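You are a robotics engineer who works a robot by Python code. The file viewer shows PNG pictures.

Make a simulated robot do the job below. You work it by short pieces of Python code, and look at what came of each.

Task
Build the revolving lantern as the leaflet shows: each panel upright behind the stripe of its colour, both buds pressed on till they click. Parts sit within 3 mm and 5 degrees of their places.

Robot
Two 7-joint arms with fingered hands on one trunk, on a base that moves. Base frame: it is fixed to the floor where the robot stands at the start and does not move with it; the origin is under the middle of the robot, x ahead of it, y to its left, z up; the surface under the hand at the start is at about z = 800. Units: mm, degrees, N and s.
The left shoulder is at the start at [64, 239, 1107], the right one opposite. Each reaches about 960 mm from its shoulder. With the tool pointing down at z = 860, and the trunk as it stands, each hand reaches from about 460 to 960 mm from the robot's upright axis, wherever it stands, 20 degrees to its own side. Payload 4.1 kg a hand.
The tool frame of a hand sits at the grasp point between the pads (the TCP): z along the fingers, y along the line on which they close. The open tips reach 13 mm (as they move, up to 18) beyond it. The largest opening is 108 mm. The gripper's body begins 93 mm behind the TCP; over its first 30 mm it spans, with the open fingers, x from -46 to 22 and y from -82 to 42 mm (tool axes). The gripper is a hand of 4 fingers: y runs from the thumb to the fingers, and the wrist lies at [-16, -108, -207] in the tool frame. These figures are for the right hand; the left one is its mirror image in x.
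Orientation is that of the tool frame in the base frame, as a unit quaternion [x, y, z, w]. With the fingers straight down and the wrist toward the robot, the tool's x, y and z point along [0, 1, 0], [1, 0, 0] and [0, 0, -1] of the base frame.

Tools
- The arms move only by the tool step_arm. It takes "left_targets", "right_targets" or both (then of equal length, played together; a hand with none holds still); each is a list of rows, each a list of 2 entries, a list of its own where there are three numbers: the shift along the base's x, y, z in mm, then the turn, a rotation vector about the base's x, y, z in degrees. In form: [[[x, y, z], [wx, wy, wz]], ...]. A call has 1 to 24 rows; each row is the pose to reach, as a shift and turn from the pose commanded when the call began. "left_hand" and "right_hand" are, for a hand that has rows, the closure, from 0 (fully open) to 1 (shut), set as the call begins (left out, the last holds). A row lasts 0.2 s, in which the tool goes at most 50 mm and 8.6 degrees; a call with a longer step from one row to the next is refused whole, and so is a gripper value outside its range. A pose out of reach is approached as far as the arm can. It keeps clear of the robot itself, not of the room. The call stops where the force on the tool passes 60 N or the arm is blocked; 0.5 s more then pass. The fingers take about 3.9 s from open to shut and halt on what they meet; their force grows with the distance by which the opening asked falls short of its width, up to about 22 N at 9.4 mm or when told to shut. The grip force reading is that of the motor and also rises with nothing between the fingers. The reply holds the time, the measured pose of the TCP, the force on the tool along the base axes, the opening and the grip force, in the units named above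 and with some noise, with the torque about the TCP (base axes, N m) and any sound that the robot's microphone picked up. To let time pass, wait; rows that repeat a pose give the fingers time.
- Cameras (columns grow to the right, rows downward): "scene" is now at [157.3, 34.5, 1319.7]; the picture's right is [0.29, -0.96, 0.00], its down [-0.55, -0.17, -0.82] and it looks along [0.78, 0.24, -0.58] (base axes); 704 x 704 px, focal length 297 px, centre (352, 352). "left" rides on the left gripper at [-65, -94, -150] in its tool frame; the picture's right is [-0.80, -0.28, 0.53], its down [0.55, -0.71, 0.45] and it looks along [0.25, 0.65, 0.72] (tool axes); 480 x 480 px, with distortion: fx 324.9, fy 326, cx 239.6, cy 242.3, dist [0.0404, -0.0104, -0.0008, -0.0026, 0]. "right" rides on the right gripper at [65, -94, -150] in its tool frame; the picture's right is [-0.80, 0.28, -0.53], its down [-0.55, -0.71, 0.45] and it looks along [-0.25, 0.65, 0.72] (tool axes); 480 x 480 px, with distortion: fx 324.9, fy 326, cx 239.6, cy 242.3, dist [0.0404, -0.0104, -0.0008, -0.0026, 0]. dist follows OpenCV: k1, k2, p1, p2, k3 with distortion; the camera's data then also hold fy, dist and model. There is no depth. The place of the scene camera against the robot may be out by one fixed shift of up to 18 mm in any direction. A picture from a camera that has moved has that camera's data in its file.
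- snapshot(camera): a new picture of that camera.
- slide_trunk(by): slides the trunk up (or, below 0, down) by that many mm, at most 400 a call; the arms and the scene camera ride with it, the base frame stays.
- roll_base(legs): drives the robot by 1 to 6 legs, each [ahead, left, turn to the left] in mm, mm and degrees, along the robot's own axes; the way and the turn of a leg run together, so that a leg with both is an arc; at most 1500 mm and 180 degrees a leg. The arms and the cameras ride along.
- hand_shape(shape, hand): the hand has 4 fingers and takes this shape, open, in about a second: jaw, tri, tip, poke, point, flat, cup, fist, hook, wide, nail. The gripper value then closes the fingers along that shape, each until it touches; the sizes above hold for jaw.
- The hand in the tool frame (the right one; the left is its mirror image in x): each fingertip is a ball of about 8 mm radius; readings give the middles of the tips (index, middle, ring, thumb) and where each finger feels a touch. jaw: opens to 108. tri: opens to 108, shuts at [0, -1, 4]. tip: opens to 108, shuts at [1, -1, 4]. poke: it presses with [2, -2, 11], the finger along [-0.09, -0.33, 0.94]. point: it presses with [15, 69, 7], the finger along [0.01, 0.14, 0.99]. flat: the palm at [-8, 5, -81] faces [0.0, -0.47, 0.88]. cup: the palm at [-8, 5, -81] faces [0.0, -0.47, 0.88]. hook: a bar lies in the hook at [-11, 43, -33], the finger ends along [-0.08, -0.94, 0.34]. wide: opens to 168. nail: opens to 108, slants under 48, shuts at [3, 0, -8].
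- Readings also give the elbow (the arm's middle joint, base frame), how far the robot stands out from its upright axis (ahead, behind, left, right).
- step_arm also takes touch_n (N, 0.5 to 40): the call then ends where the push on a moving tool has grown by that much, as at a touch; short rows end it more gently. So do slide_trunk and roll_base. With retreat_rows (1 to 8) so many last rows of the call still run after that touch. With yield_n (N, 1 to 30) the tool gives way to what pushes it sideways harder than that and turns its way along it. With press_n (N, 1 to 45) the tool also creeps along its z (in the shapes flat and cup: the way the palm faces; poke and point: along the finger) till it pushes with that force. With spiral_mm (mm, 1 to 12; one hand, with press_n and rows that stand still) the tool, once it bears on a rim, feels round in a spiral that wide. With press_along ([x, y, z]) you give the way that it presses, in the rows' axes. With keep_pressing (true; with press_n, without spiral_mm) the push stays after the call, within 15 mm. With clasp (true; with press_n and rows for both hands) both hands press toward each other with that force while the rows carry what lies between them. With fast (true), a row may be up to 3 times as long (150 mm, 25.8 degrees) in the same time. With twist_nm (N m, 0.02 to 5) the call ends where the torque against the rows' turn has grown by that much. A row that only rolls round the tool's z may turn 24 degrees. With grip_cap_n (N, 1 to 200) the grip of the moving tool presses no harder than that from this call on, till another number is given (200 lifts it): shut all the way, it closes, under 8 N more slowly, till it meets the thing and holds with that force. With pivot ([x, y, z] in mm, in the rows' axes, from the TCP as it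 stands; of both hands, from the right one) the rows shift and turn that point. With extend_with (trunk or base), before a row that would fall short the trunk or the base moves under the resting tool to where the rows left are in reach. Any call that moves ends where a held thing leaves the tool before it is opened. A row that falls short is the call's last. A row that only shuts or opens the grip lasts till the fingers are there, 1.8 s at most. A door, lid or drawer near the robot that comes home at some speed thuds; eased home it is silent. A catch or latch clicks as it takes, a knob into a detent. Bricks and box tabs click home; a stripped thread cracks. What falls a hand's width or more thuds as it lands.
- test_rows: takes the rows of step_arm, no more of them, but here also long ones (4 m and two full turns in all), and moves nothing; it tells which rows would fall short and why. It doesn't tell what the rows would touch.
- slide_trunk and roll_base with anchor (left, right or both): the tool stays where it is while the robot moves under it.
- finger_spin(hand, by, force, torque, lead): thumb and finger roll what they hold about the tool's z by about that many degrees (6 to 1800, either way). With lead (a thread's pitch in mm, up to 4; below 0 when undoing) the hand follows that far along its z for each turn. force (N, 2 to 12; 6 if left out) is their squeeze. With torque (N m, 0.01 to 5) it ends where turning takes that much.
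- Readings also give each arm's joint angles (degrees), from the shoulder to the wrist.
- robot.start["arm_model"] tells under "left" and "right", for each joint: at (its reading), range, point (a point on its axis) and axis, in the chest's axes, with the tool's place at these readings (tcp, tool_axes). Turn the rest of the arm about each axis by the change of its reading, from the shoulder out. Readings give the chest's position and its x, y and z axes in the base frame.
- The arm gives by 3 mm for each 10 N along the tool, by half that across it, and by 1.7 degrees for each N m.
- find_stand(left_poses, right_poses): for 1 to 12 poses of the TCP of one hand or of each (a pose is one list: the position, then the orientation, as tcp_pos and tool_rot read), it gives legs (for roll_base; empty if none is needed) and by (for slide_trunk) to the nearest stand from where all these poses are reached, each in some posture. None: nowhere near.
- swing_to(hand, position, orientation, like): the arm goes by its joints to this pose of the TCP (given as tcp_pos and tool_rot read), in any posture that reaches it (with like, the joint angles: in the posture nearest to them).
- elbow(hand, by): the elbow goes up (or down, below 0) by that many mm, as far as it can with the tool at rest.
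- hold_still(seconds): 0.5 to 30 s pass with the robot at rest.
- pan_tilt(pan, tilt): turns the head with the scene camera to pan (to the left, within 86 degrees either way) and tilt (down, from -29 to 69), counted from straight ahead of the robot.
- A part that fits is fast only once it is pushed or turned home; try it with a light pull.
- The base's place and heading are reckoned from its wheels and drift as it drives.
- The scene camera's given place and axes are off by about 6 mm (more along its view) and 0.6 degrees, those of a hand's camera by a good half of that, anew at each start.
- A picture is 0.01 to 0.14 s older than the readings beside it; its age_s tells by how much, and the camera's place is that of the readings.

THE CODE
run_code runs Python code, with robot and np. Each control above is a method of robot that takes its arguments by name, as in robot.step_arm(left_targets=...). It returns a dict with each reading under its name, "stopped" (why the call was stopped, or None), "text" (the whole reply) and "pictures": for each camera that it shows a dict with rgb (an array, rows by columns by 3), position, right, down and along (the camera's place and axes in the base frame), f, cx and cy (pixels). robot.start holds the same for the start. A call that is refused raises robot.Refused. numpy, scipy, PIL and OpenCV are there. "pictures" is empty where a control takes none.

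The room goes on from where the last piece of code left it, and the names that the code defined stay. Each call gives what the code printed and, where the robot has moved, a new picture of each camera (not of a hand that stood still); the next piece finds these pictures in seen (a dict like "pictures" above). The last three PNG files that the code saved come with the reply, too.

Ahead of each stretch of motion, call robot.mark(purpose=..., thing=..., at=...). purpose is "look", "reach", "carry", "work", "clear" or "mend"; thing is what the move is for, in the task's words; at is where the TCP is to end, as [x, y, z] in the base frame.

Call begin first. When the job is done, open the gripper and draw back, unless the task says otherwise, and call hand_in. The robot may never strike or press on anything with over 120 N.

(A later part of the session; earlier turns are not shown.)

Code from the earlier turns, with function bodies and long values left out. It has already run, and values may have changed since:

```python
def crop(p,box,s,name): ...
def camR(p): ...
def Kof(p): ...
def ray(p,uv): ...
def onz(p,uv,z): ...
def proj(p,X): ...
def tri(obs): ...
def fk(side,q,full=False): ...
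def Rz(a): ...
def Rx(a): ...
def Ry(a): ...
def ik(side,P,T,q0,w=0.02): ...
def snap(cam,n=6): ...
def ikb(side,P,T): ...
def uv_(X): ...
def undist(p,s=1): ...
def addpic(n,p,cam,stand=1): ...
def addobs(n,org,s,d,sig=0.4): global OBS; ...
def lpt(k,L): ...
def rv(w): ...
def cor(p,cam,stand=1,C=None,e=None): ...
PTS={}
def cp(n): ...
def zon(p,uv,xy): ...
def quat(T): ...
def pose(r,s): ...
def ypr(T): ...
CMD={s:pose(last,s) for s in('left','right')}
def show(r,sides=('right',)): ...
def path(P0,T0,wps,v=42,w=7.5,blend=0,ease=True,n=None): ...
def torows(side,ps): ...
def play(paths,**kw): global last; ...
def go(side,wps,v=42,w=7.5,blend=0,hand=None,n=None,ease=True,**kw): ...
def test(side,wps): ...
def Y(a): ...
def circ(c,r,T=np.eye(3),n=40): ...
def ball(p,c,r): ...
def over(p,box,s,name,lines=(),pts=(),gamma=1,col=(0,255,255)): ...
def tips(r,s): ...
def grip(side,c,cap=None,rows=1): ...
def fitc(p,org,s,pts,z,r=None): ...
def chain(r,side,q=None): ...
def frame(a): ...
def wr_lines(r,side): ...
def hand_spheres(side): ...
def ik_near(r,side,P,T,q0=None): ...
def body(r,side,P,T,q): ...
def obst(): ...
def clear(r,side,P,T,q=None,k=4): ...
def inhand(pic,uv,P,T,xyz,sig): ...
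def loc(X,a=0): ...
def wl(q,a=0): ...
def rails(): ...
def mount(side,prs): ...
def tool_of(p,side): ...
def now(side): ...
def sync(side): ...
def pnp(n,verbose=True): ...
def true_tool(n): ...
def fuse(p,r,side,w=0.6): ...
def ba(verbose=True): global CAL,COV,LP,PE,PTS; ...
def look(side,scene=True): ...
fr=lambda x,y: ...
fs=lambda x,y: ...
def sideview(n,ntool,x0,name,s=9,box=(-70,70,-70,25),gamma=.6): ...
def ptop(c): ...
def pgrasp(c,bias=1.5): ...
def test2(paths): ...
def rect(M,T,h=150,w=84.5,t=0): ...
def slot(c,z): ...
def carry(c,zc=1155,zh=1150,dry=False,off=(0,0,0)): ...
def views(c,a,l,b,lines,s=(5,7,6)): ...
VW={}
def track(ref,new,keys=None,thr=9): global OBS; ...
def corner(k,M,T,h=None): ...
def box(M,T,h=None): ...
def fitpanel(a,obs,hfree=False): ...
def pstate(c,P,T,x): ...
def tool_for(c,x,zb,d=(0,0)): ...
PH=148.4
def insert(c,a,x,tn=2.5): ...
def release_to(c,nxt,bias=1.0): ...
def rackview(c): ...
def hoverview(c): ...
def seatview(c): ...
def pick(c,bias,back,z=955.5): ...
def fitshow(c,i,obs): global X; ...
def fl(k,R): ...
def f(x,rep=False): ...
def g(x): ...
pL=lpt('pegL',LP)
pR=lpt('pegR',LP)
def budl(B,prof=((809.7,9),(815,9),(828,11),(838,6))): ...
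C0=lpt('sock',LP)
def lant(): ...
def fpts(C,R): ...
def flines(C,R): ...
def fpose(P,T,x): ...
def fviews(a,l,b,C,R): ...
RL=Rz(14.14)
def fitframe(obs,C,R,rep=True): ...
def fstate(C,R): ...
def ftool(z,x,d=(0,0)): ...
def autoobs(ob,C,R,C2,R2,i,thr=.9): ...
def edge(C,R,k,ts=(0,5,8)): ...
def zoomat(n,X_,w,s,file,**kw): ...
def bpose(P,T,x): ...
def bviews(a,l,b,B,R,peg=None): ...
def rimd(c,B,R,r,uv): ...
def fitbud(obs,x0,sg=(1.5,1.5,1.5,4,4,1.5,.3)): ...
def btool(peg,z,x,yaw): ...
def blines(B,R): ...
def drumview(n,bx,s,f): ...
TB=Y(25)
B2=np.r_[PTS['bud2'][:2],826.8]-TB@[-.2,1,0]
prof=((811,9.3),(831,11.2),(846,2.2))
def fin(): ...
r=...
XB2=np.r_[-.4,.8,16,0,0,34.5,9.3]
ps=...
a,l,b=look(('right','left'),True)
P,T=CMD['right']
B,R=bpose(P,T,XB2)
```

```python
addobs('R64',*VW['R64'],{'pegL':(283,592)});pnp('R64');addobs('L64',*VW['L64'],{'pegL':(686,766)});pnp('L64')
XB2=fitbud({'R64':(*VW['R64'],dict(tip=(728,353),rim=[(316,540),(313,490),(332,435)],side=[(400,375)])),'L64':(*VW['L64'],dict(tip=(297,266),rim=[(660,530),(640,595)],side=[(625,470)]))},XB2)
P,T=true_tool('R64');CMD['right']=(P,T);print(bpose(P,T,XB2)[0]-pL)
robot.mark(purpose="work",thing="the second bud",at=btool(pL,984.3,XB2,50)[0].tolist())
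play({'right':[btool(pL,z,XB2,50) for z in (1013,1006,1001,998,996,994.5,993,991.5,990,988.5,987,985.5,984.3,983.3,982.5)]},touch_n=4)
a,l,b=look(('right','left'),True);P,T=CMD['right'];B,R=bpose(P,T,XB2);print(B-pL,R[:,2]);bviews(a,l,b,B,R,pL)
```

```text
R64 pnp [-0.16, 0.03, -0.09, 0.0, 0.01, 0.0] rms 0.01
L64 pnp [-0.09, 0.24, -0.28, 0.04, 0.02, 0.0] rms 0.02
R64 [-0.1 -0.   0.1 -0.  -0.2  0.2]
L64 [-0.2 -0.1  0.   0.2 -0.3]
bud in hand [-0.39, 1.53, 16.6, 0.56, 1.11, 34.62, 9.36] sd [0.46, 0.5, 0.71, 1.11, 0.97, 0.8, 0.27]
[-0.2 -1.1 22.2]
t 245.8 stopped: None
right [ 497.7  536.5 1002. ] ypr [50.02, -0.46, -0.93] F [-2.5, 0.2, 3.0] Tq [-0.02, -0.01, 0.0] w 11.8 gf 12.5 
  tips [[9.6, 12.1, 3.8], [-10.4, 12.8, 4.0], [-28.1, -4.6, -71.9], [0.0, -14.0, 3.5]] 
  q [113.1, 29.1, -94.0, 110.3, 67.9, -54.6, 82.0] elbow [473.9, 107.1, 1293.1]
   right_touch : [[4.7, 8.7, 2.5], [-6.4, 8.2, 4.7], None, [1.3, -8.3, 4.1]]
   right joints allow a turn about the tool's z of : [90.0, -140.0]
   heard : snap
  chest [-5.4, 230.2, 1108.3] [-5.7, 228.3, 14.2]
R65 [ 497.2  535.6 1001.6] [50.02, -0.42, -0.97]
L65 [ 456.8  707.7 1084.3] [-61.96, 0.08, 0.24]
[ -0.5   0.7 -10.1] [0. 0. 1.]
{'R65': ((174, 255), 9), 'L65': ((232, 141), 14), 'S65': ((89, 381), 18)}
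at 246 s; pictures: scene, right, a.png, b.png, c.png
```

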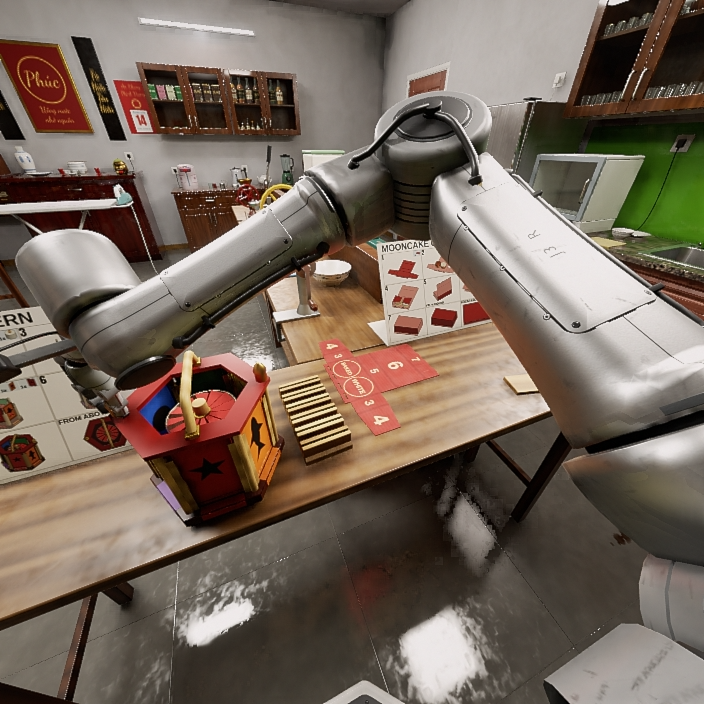

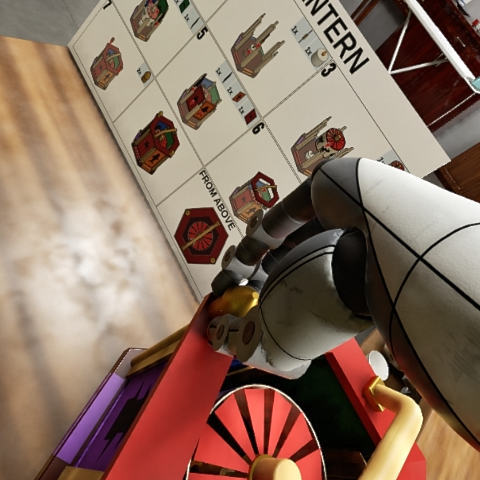

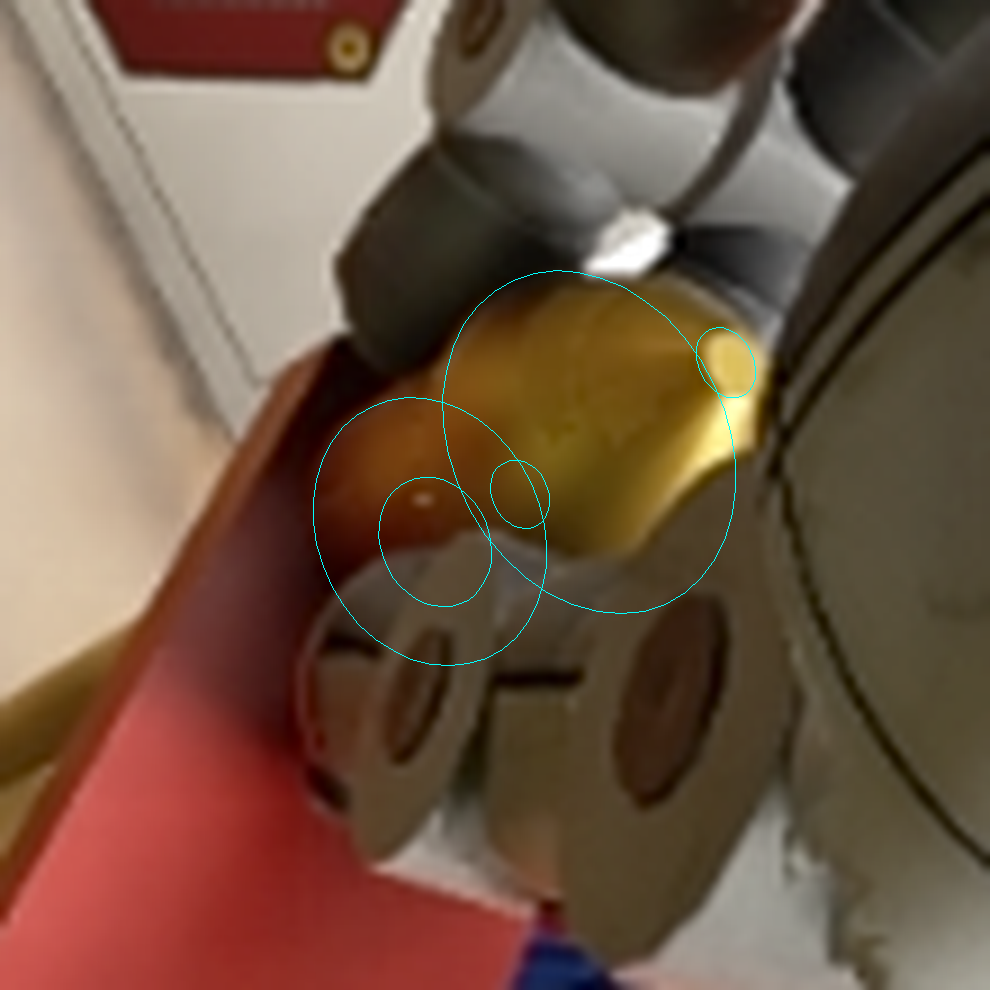

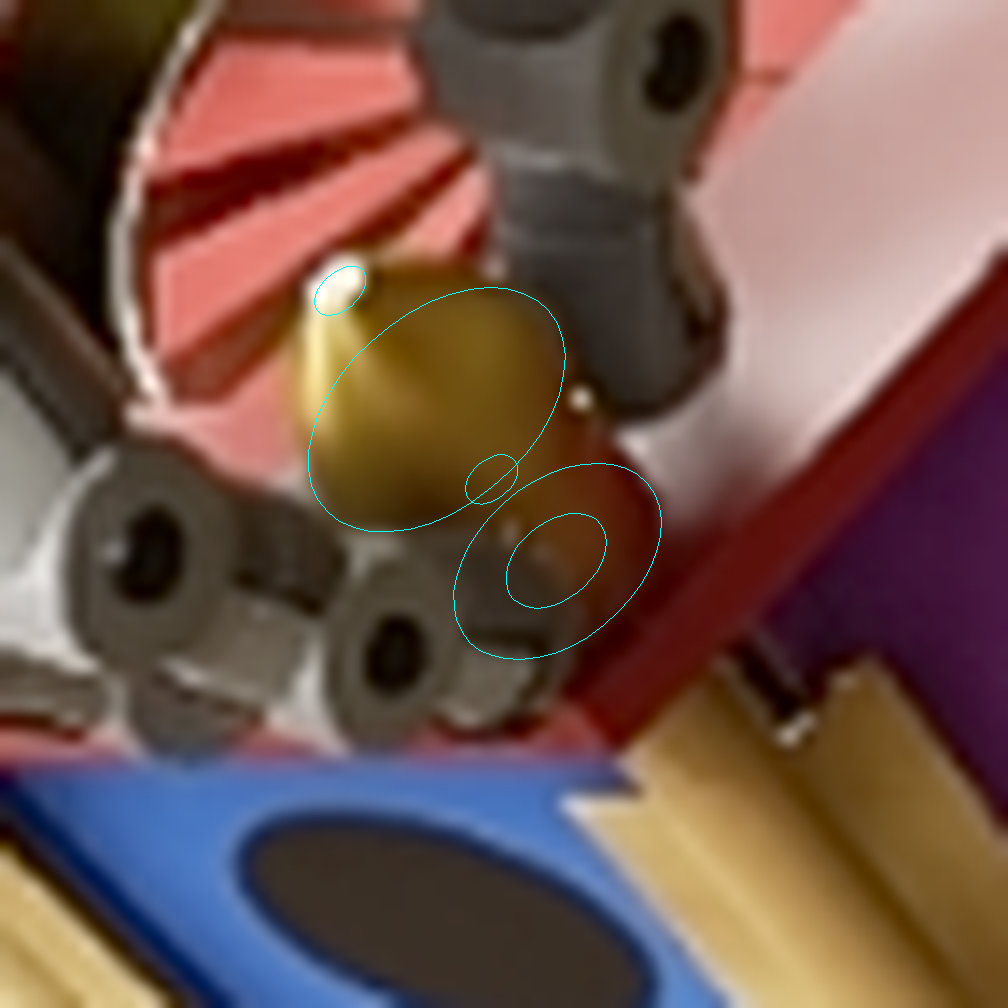

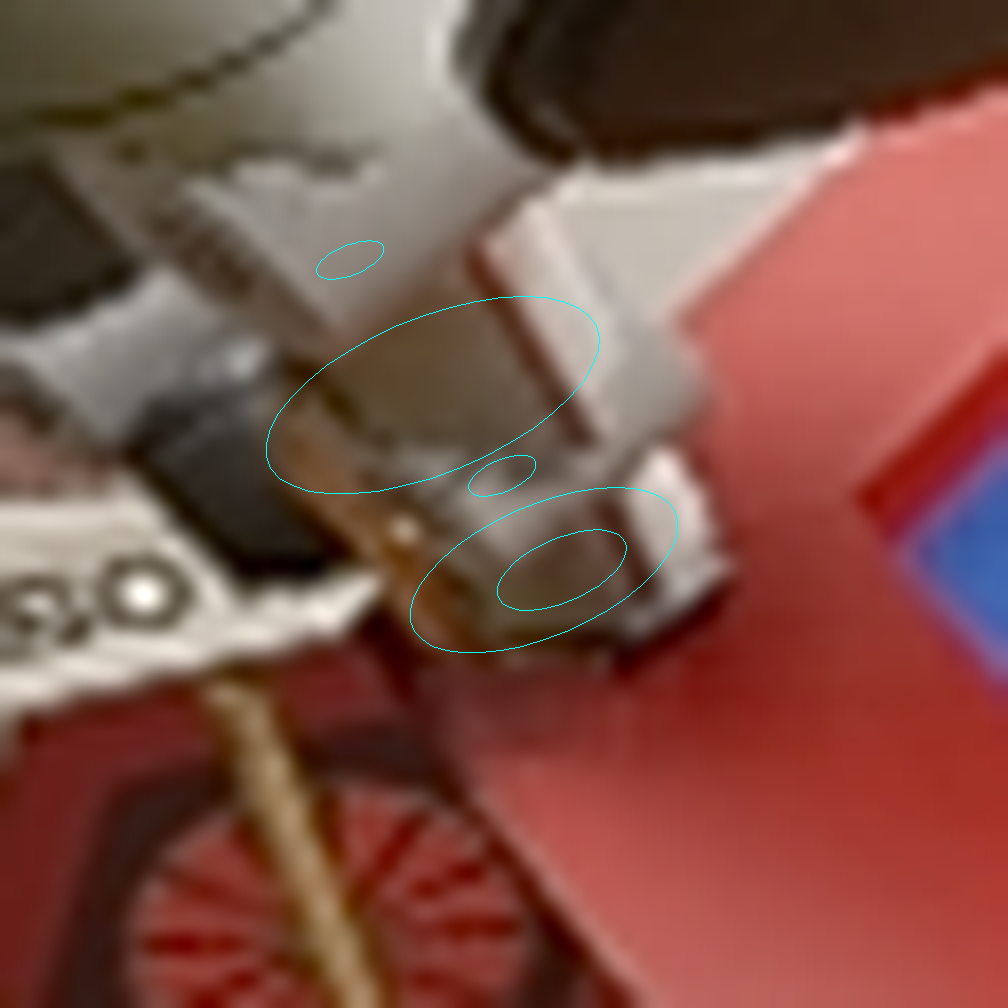

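```python
P,T=CMD['right']
play({'right':[(P+[-.4,0,z],T) for z in (.8,1.5,2,2.4,2.8,3.1,3.4,3.7,4.0,4.3)]},touch_n=4.5)
a,l,b=look(('right','left'),True);P,T=CMD['right'];B,R=bpose(P,T,XB2);print(B-pL,R[:,2])
over(cp(l),(180,40,400,270),5,'b.png',fin());over(cp(b),(95,335,300,540),5.5,'c.png',fin())
```

```text
t 248.1 stopped: stopped in row 9 (right hand): the force on the tool changed by as much as was asked; the commanded pose now lies on the row's line, as far along as the tool got
right [ 497.6  536.3 1002.1] ypr [50.02, -0.46, -0.93] F [1.2, 1.4, -1.8] Tq [0.0, -0.03, -0.02] w 13.1 gf 12.2 
  tips [[9.6, 12.1, 3.8], [-9.0, 12.3, 3.2], [-28.1, -4.6, -71.9], [0.0, -14.0, 3.5]] 
  q [113.0, 29.2, -93.8, 110.5, 67.8, -54.7, 82.2] elbow [477.0, 108.2, 1291.0]
   right_touch : [[4.5, 8.4, 2.9], [-6.5, 9.0, 4.1], None, [1.0, -7.9, 2.3]]
   right joints allow a turn about the tool's z of : [90.0, -140.0]
   stopped in row 9 (right hand) : the force on the tool changed by as much as was asked; the commanded pose now lies on the row's line, as far along as the tool got
  chest [-4.6, 230.6, 1108.3] [-5.7, 228.3, 14.2]
R66 [ 497.1  535.4 1001.7] [50.01, -0.43, -0.97]
L66 [ 457.1  707.9 1084.2] [-61.96, 0.08, 0.24]
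[ -0.6   0.6 -10. ] [0. 0. 1.]
at 248 s; pictures: scene, b.png, c.png
```

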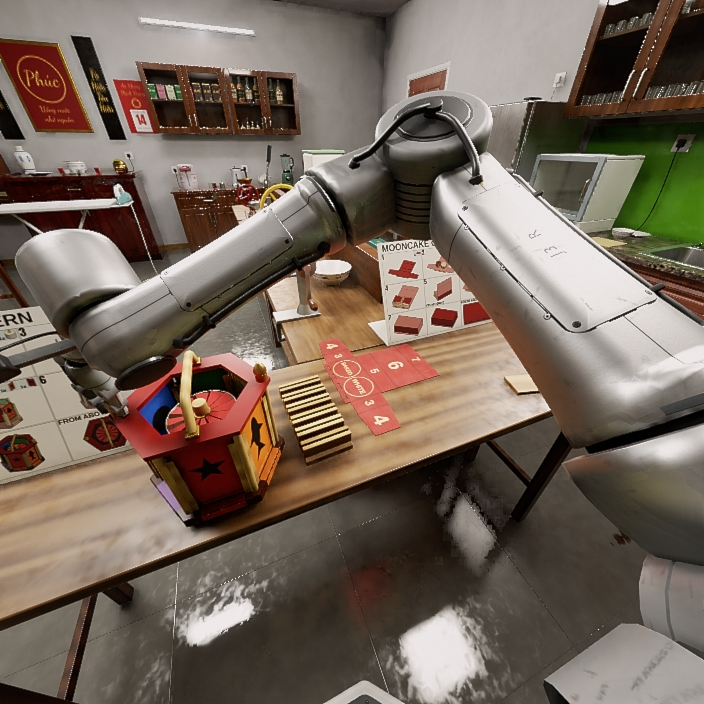

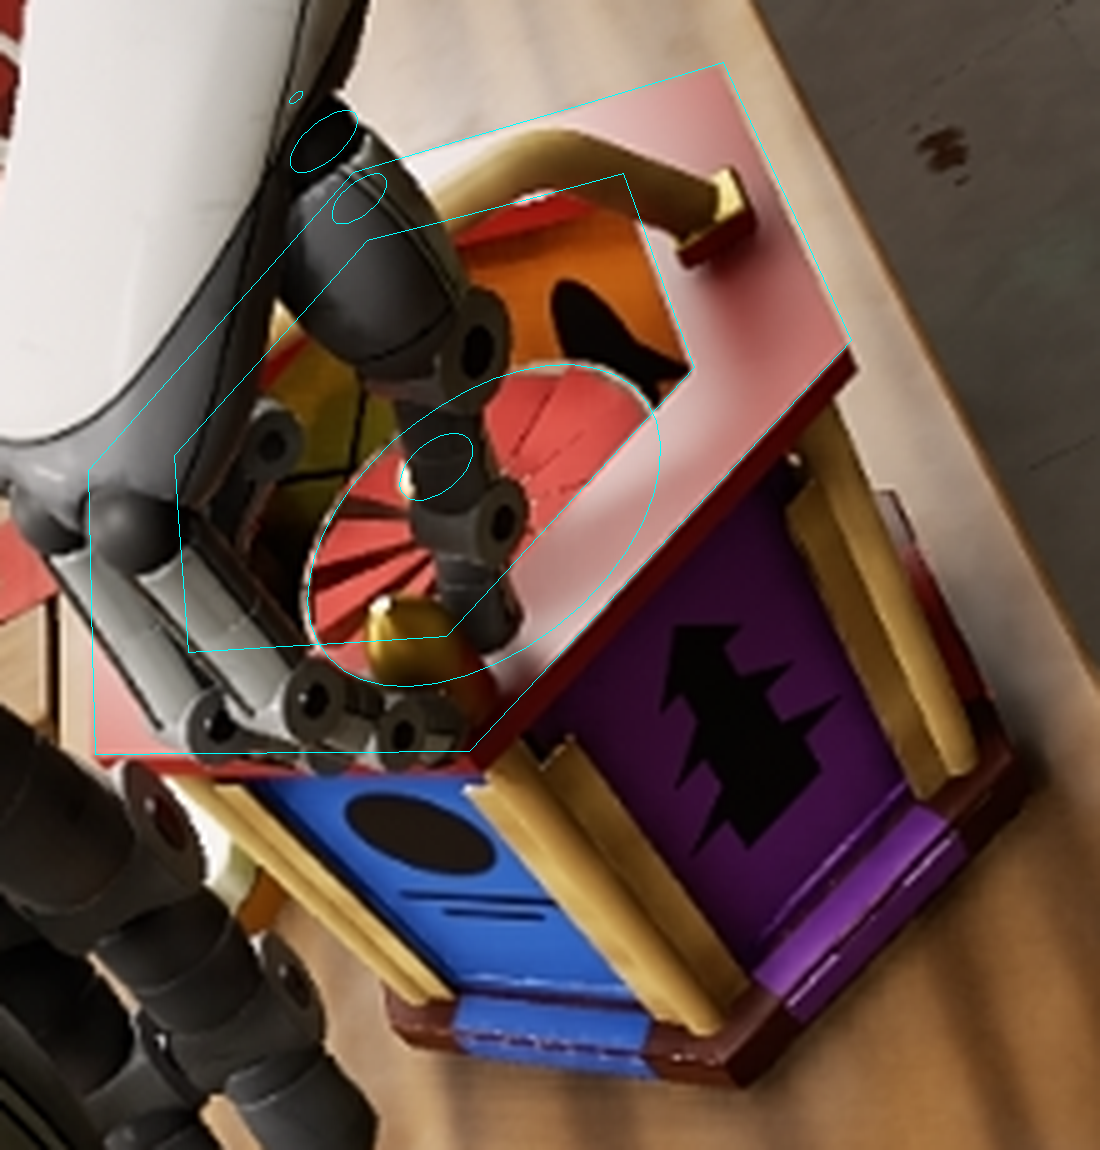

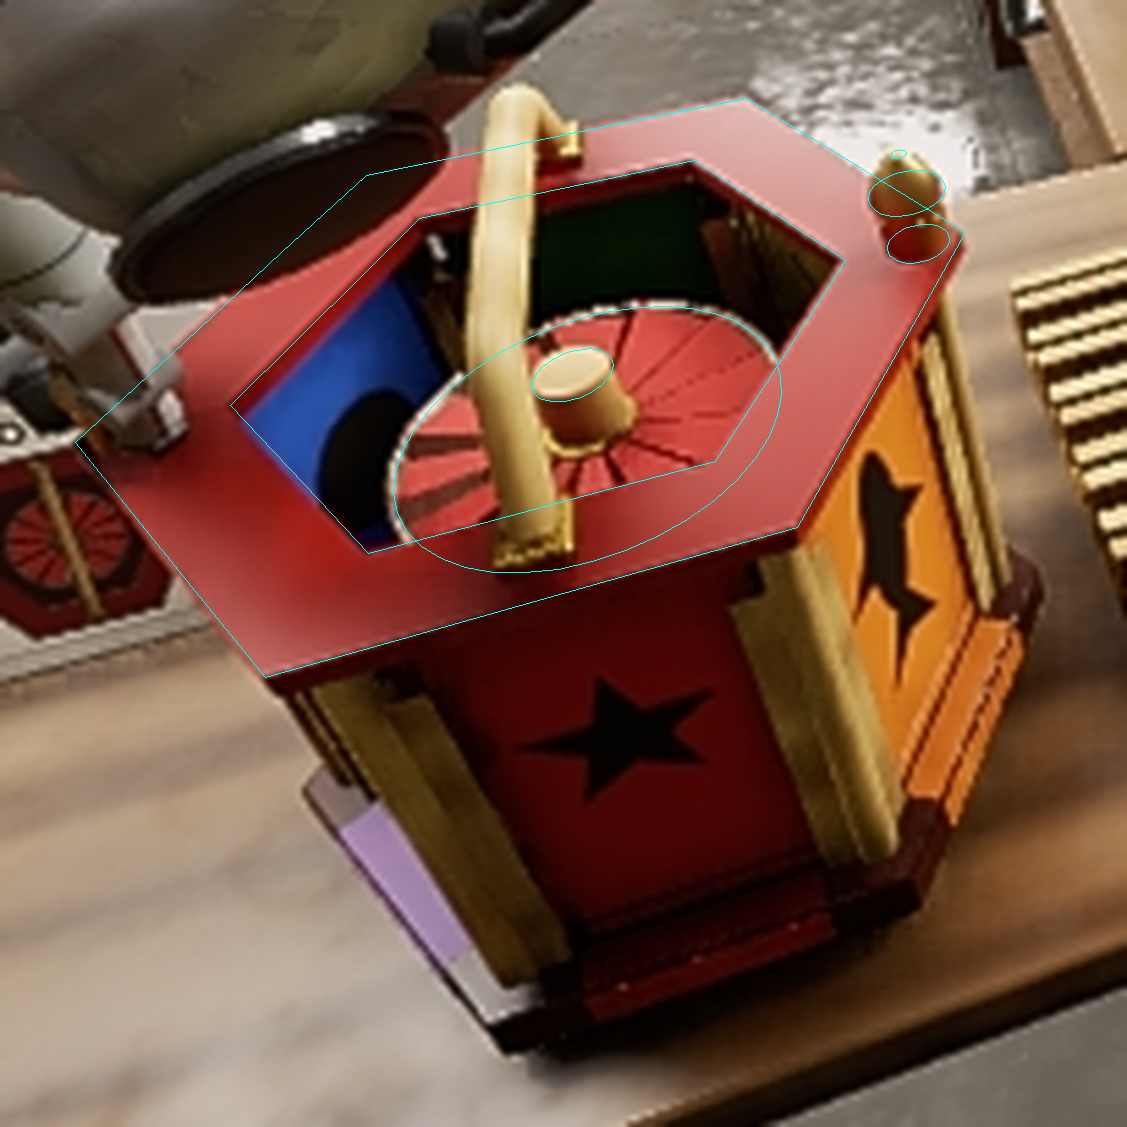

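```python
P,T=CMD['right'];WE=(np.array([595,195,1105.]),Y(58))
robot.mark(purpose="clear",thing="the second bud",at=WE[0].tolist())
grip('right',0.69)
play({'right':[(P+[0,0,9],T)]+path(P+[0,0,9],T,[(np.r_[P[:2],1090],T),WE],42,7.5,12)},right_hand=0.5)
a,l,b=look(('right','left'),True)
def fin(): return [circ(np.r_[C0[:2],943.7],54.3),circ(np.r_[C0[:2],966],11)]+flines(np.r_[C0[:2],984.3],RL)[:2]+blines(np.r_[pR[:2],984.3],np.eye(3))+blines(np.r_[pL[:2],984.3],np.eye(3))
over(cp(a),(0,50,260,350),4,'a.png',fin()+box(*slot('orange',824.5+PH))+box(*slot('yellow',824.5+PH)))
over(cp(l),(180,40,400,270),5,'b.png',fin()+box(*slot('blue',824.5+PH))+box(*slot('purple',824.5+PH)));over(cp(b),(95,335,300,540),5.5,'c.png',fin()+box(*slot('red',824.5+PH)))
```

```text
t 249.6 stopped: None
right [ 497.2  536.  1002.4] ypr [50.02, -0.5, -1.04] F [0.0, 0.4, 0.0] Tq [-0.02, 0.01, -0.04] w 35.2 gf 0.1 
  tips [[10.2, 24.3, 3.7], [-9.2, 25.2, 4.1], [-27.3, -7.7, -59.8], [-2.1, -25.1, 3.2]] 
  q [113.1, 29.2, -93.8, 110.5, 67.9, -54.7, 82.1] elbow [476.6, 108.4, 1291.6]
   left_mean force : [-0.09, 0.02, -0.24]
   right_mean force : [0.54, 0.37, -0.08]
   right joints allow a turn about the tool's z of : [90.0, -140.0]
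  chest [-4.9, 230.4, 1108.3] [-5.7, 228.3, 14.2]
t 253.1 stopped: None
right [ 594.5  194.8 1104.4] ypr [58.09, -0.03, -0.11] F [0.1, 0.3, 0.2] Tq [-0.03, 0.0, -0.01] w 52.7 gf 0.0 
  tips [[10.1, 33.9, 3.7], [-8.5, 33.9, 4.0], [-27.3, -7.7, -59.8], [-2.9, -35.1, 3.3]] 
  q [110.1, 80.5, -86.9, 124.1, 102.1, -52.2, 25.3] elbow [389.4, -210.8, 1300.3]
   right joints allow a turn about the tool's z of : [190.0, -190.0]
  chest [-5.4, 228.3, 1109.3] [-5.7, 228.3, 14.2]
R67 [ 594.4  195.  1104.6] [58.11, -0.06, -0.11]
L67 [ 457.2  707.1 1084.5] [-61.96, 0.09, 0.24]
at 253 s; pictures: scene, right, a.png, b.png, c.png
```

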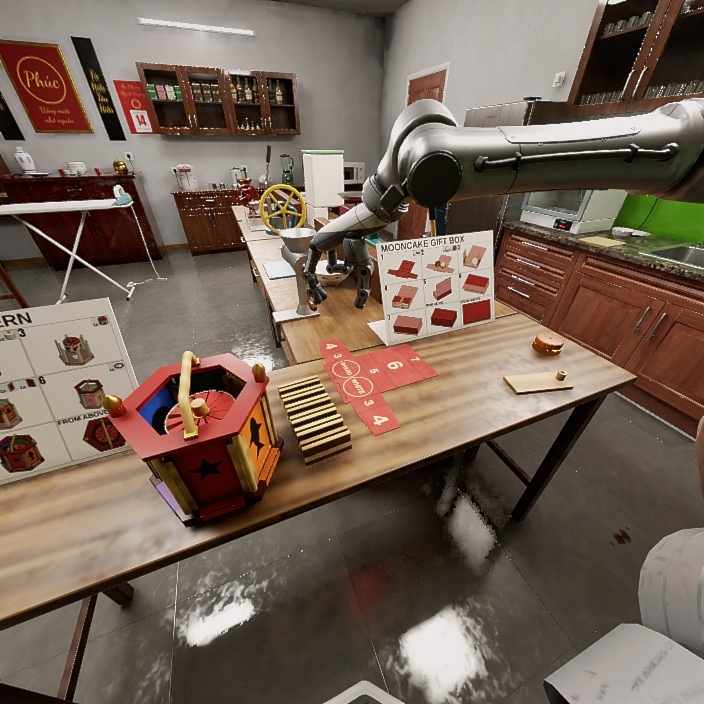

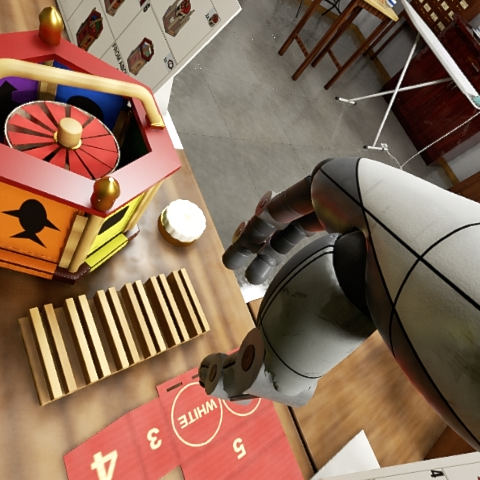

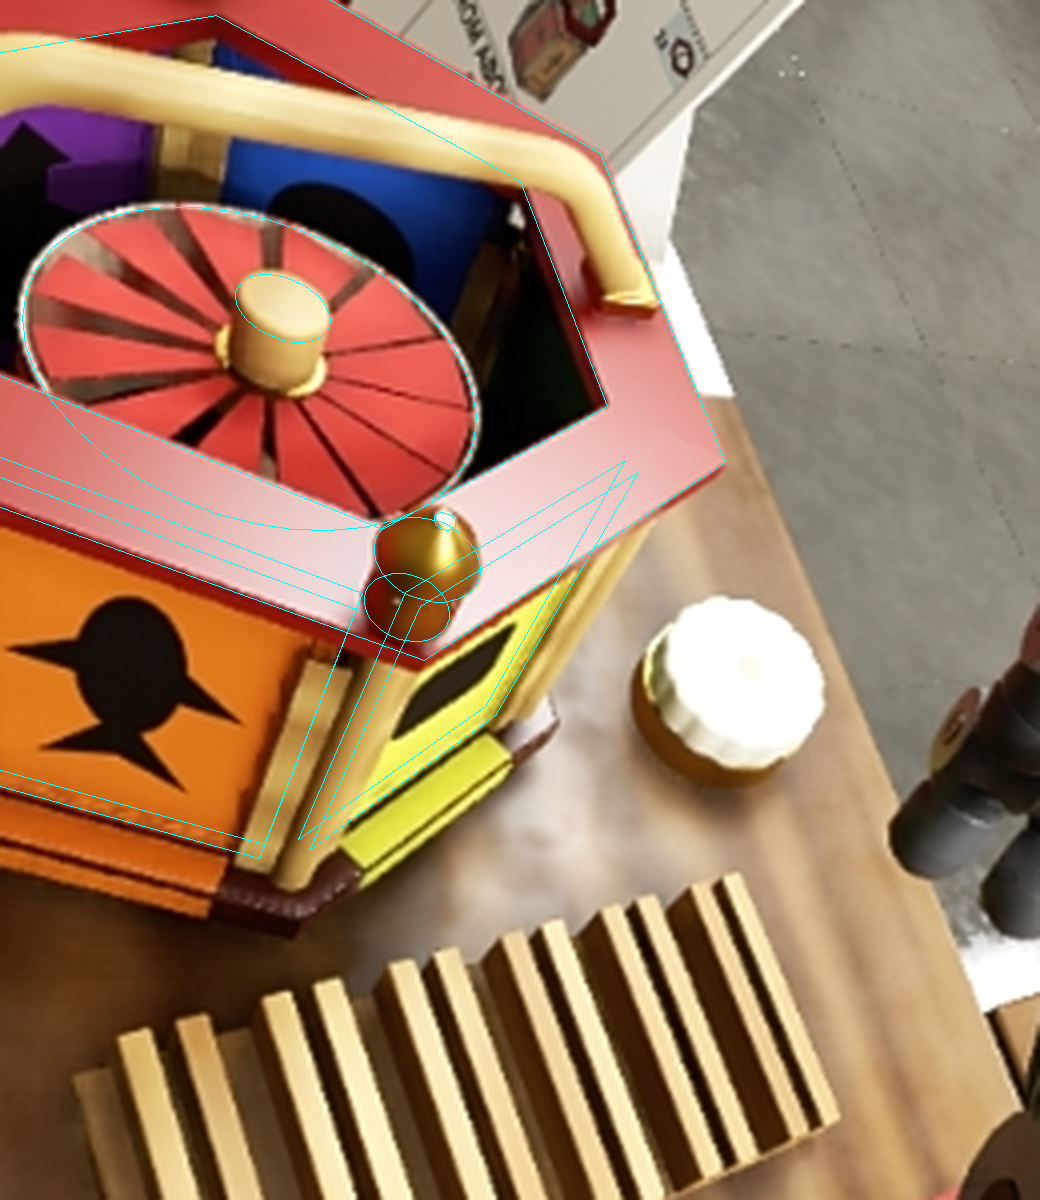

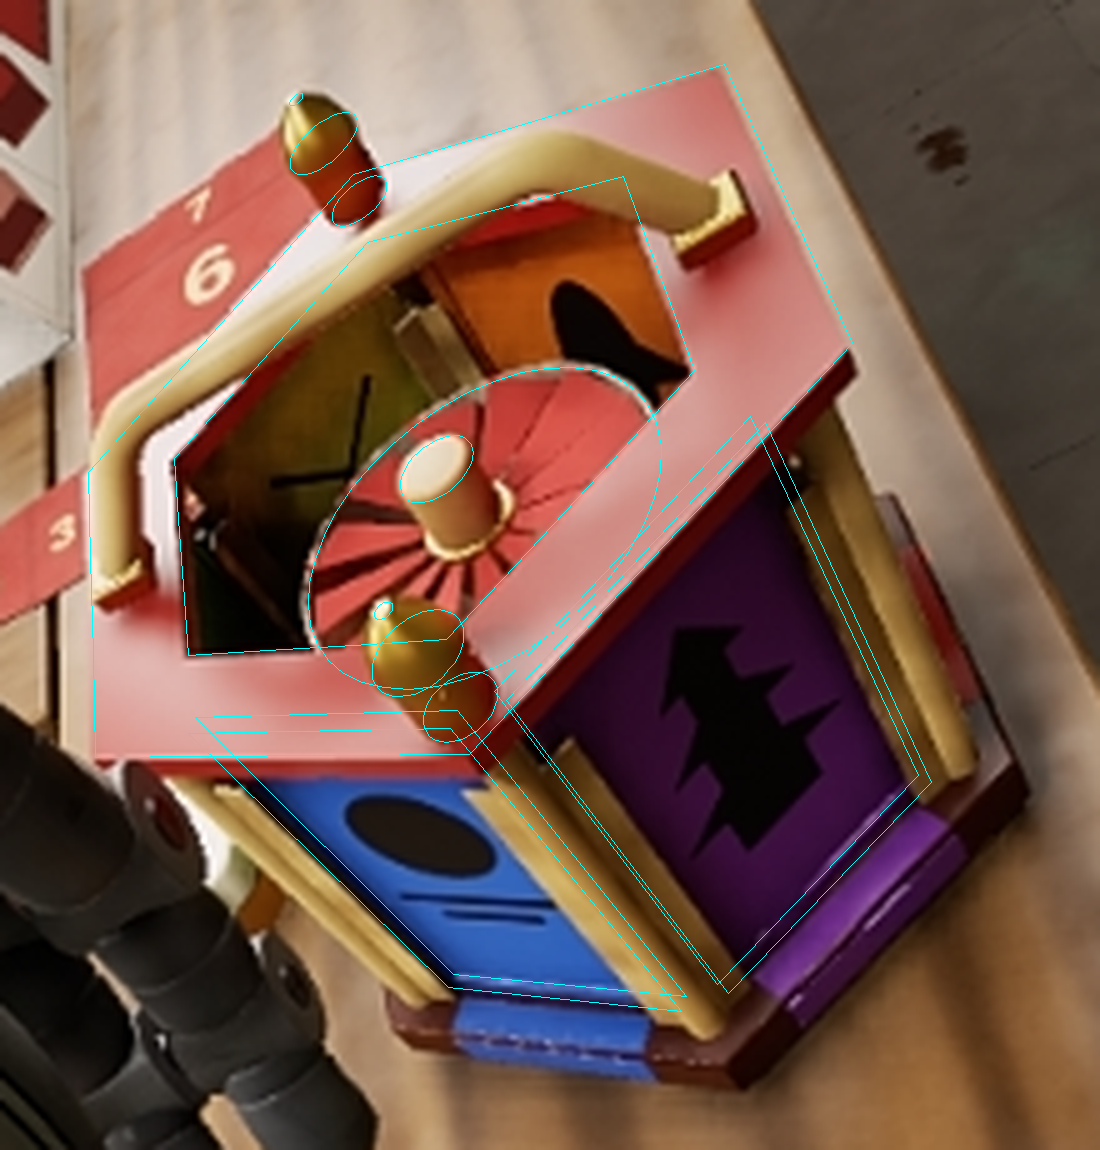

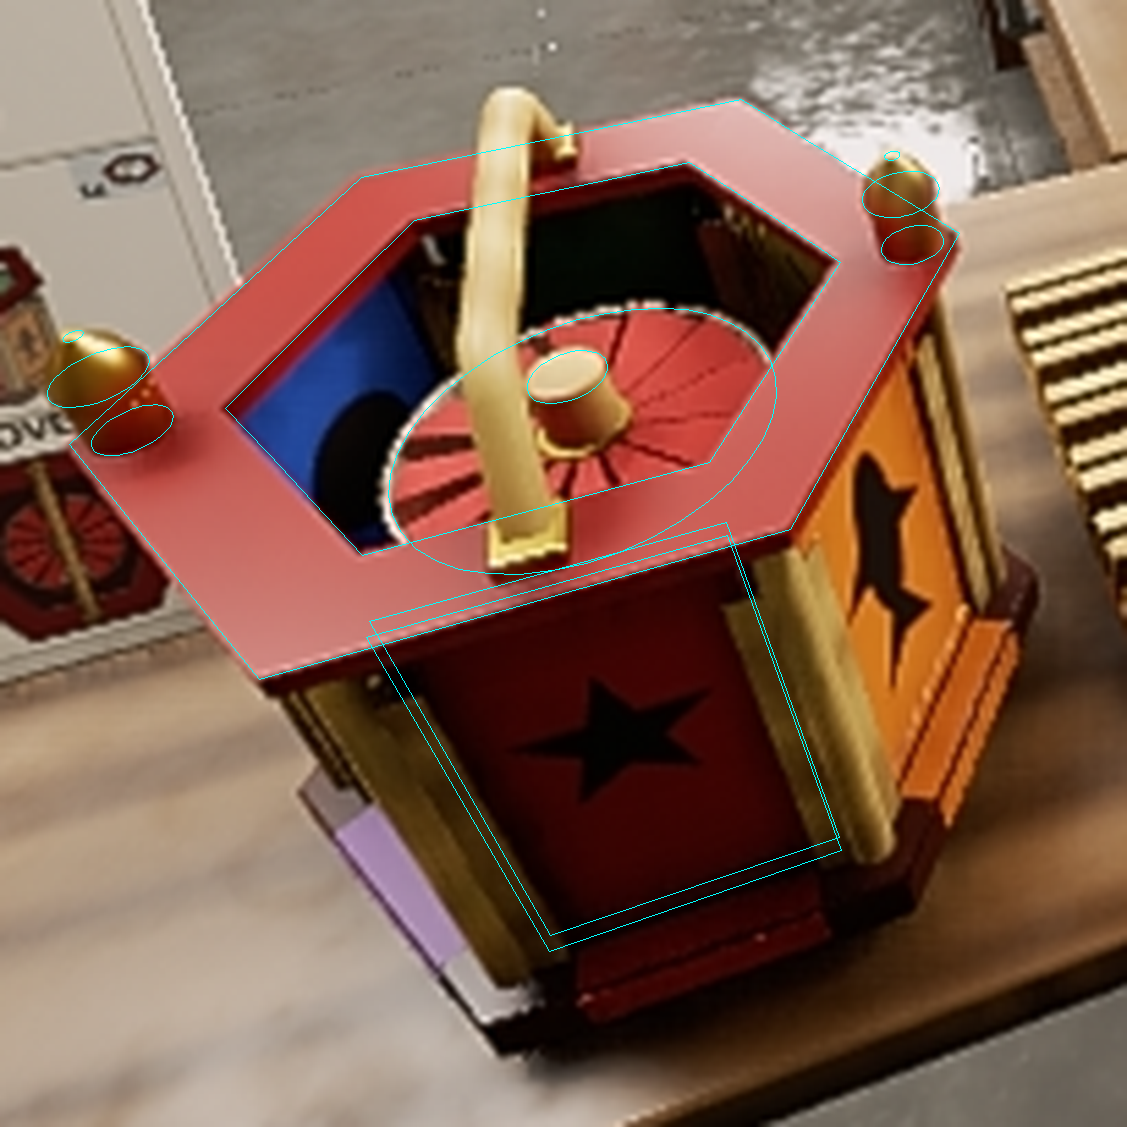

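Request:
hand_in()

```text
Handed in.
```

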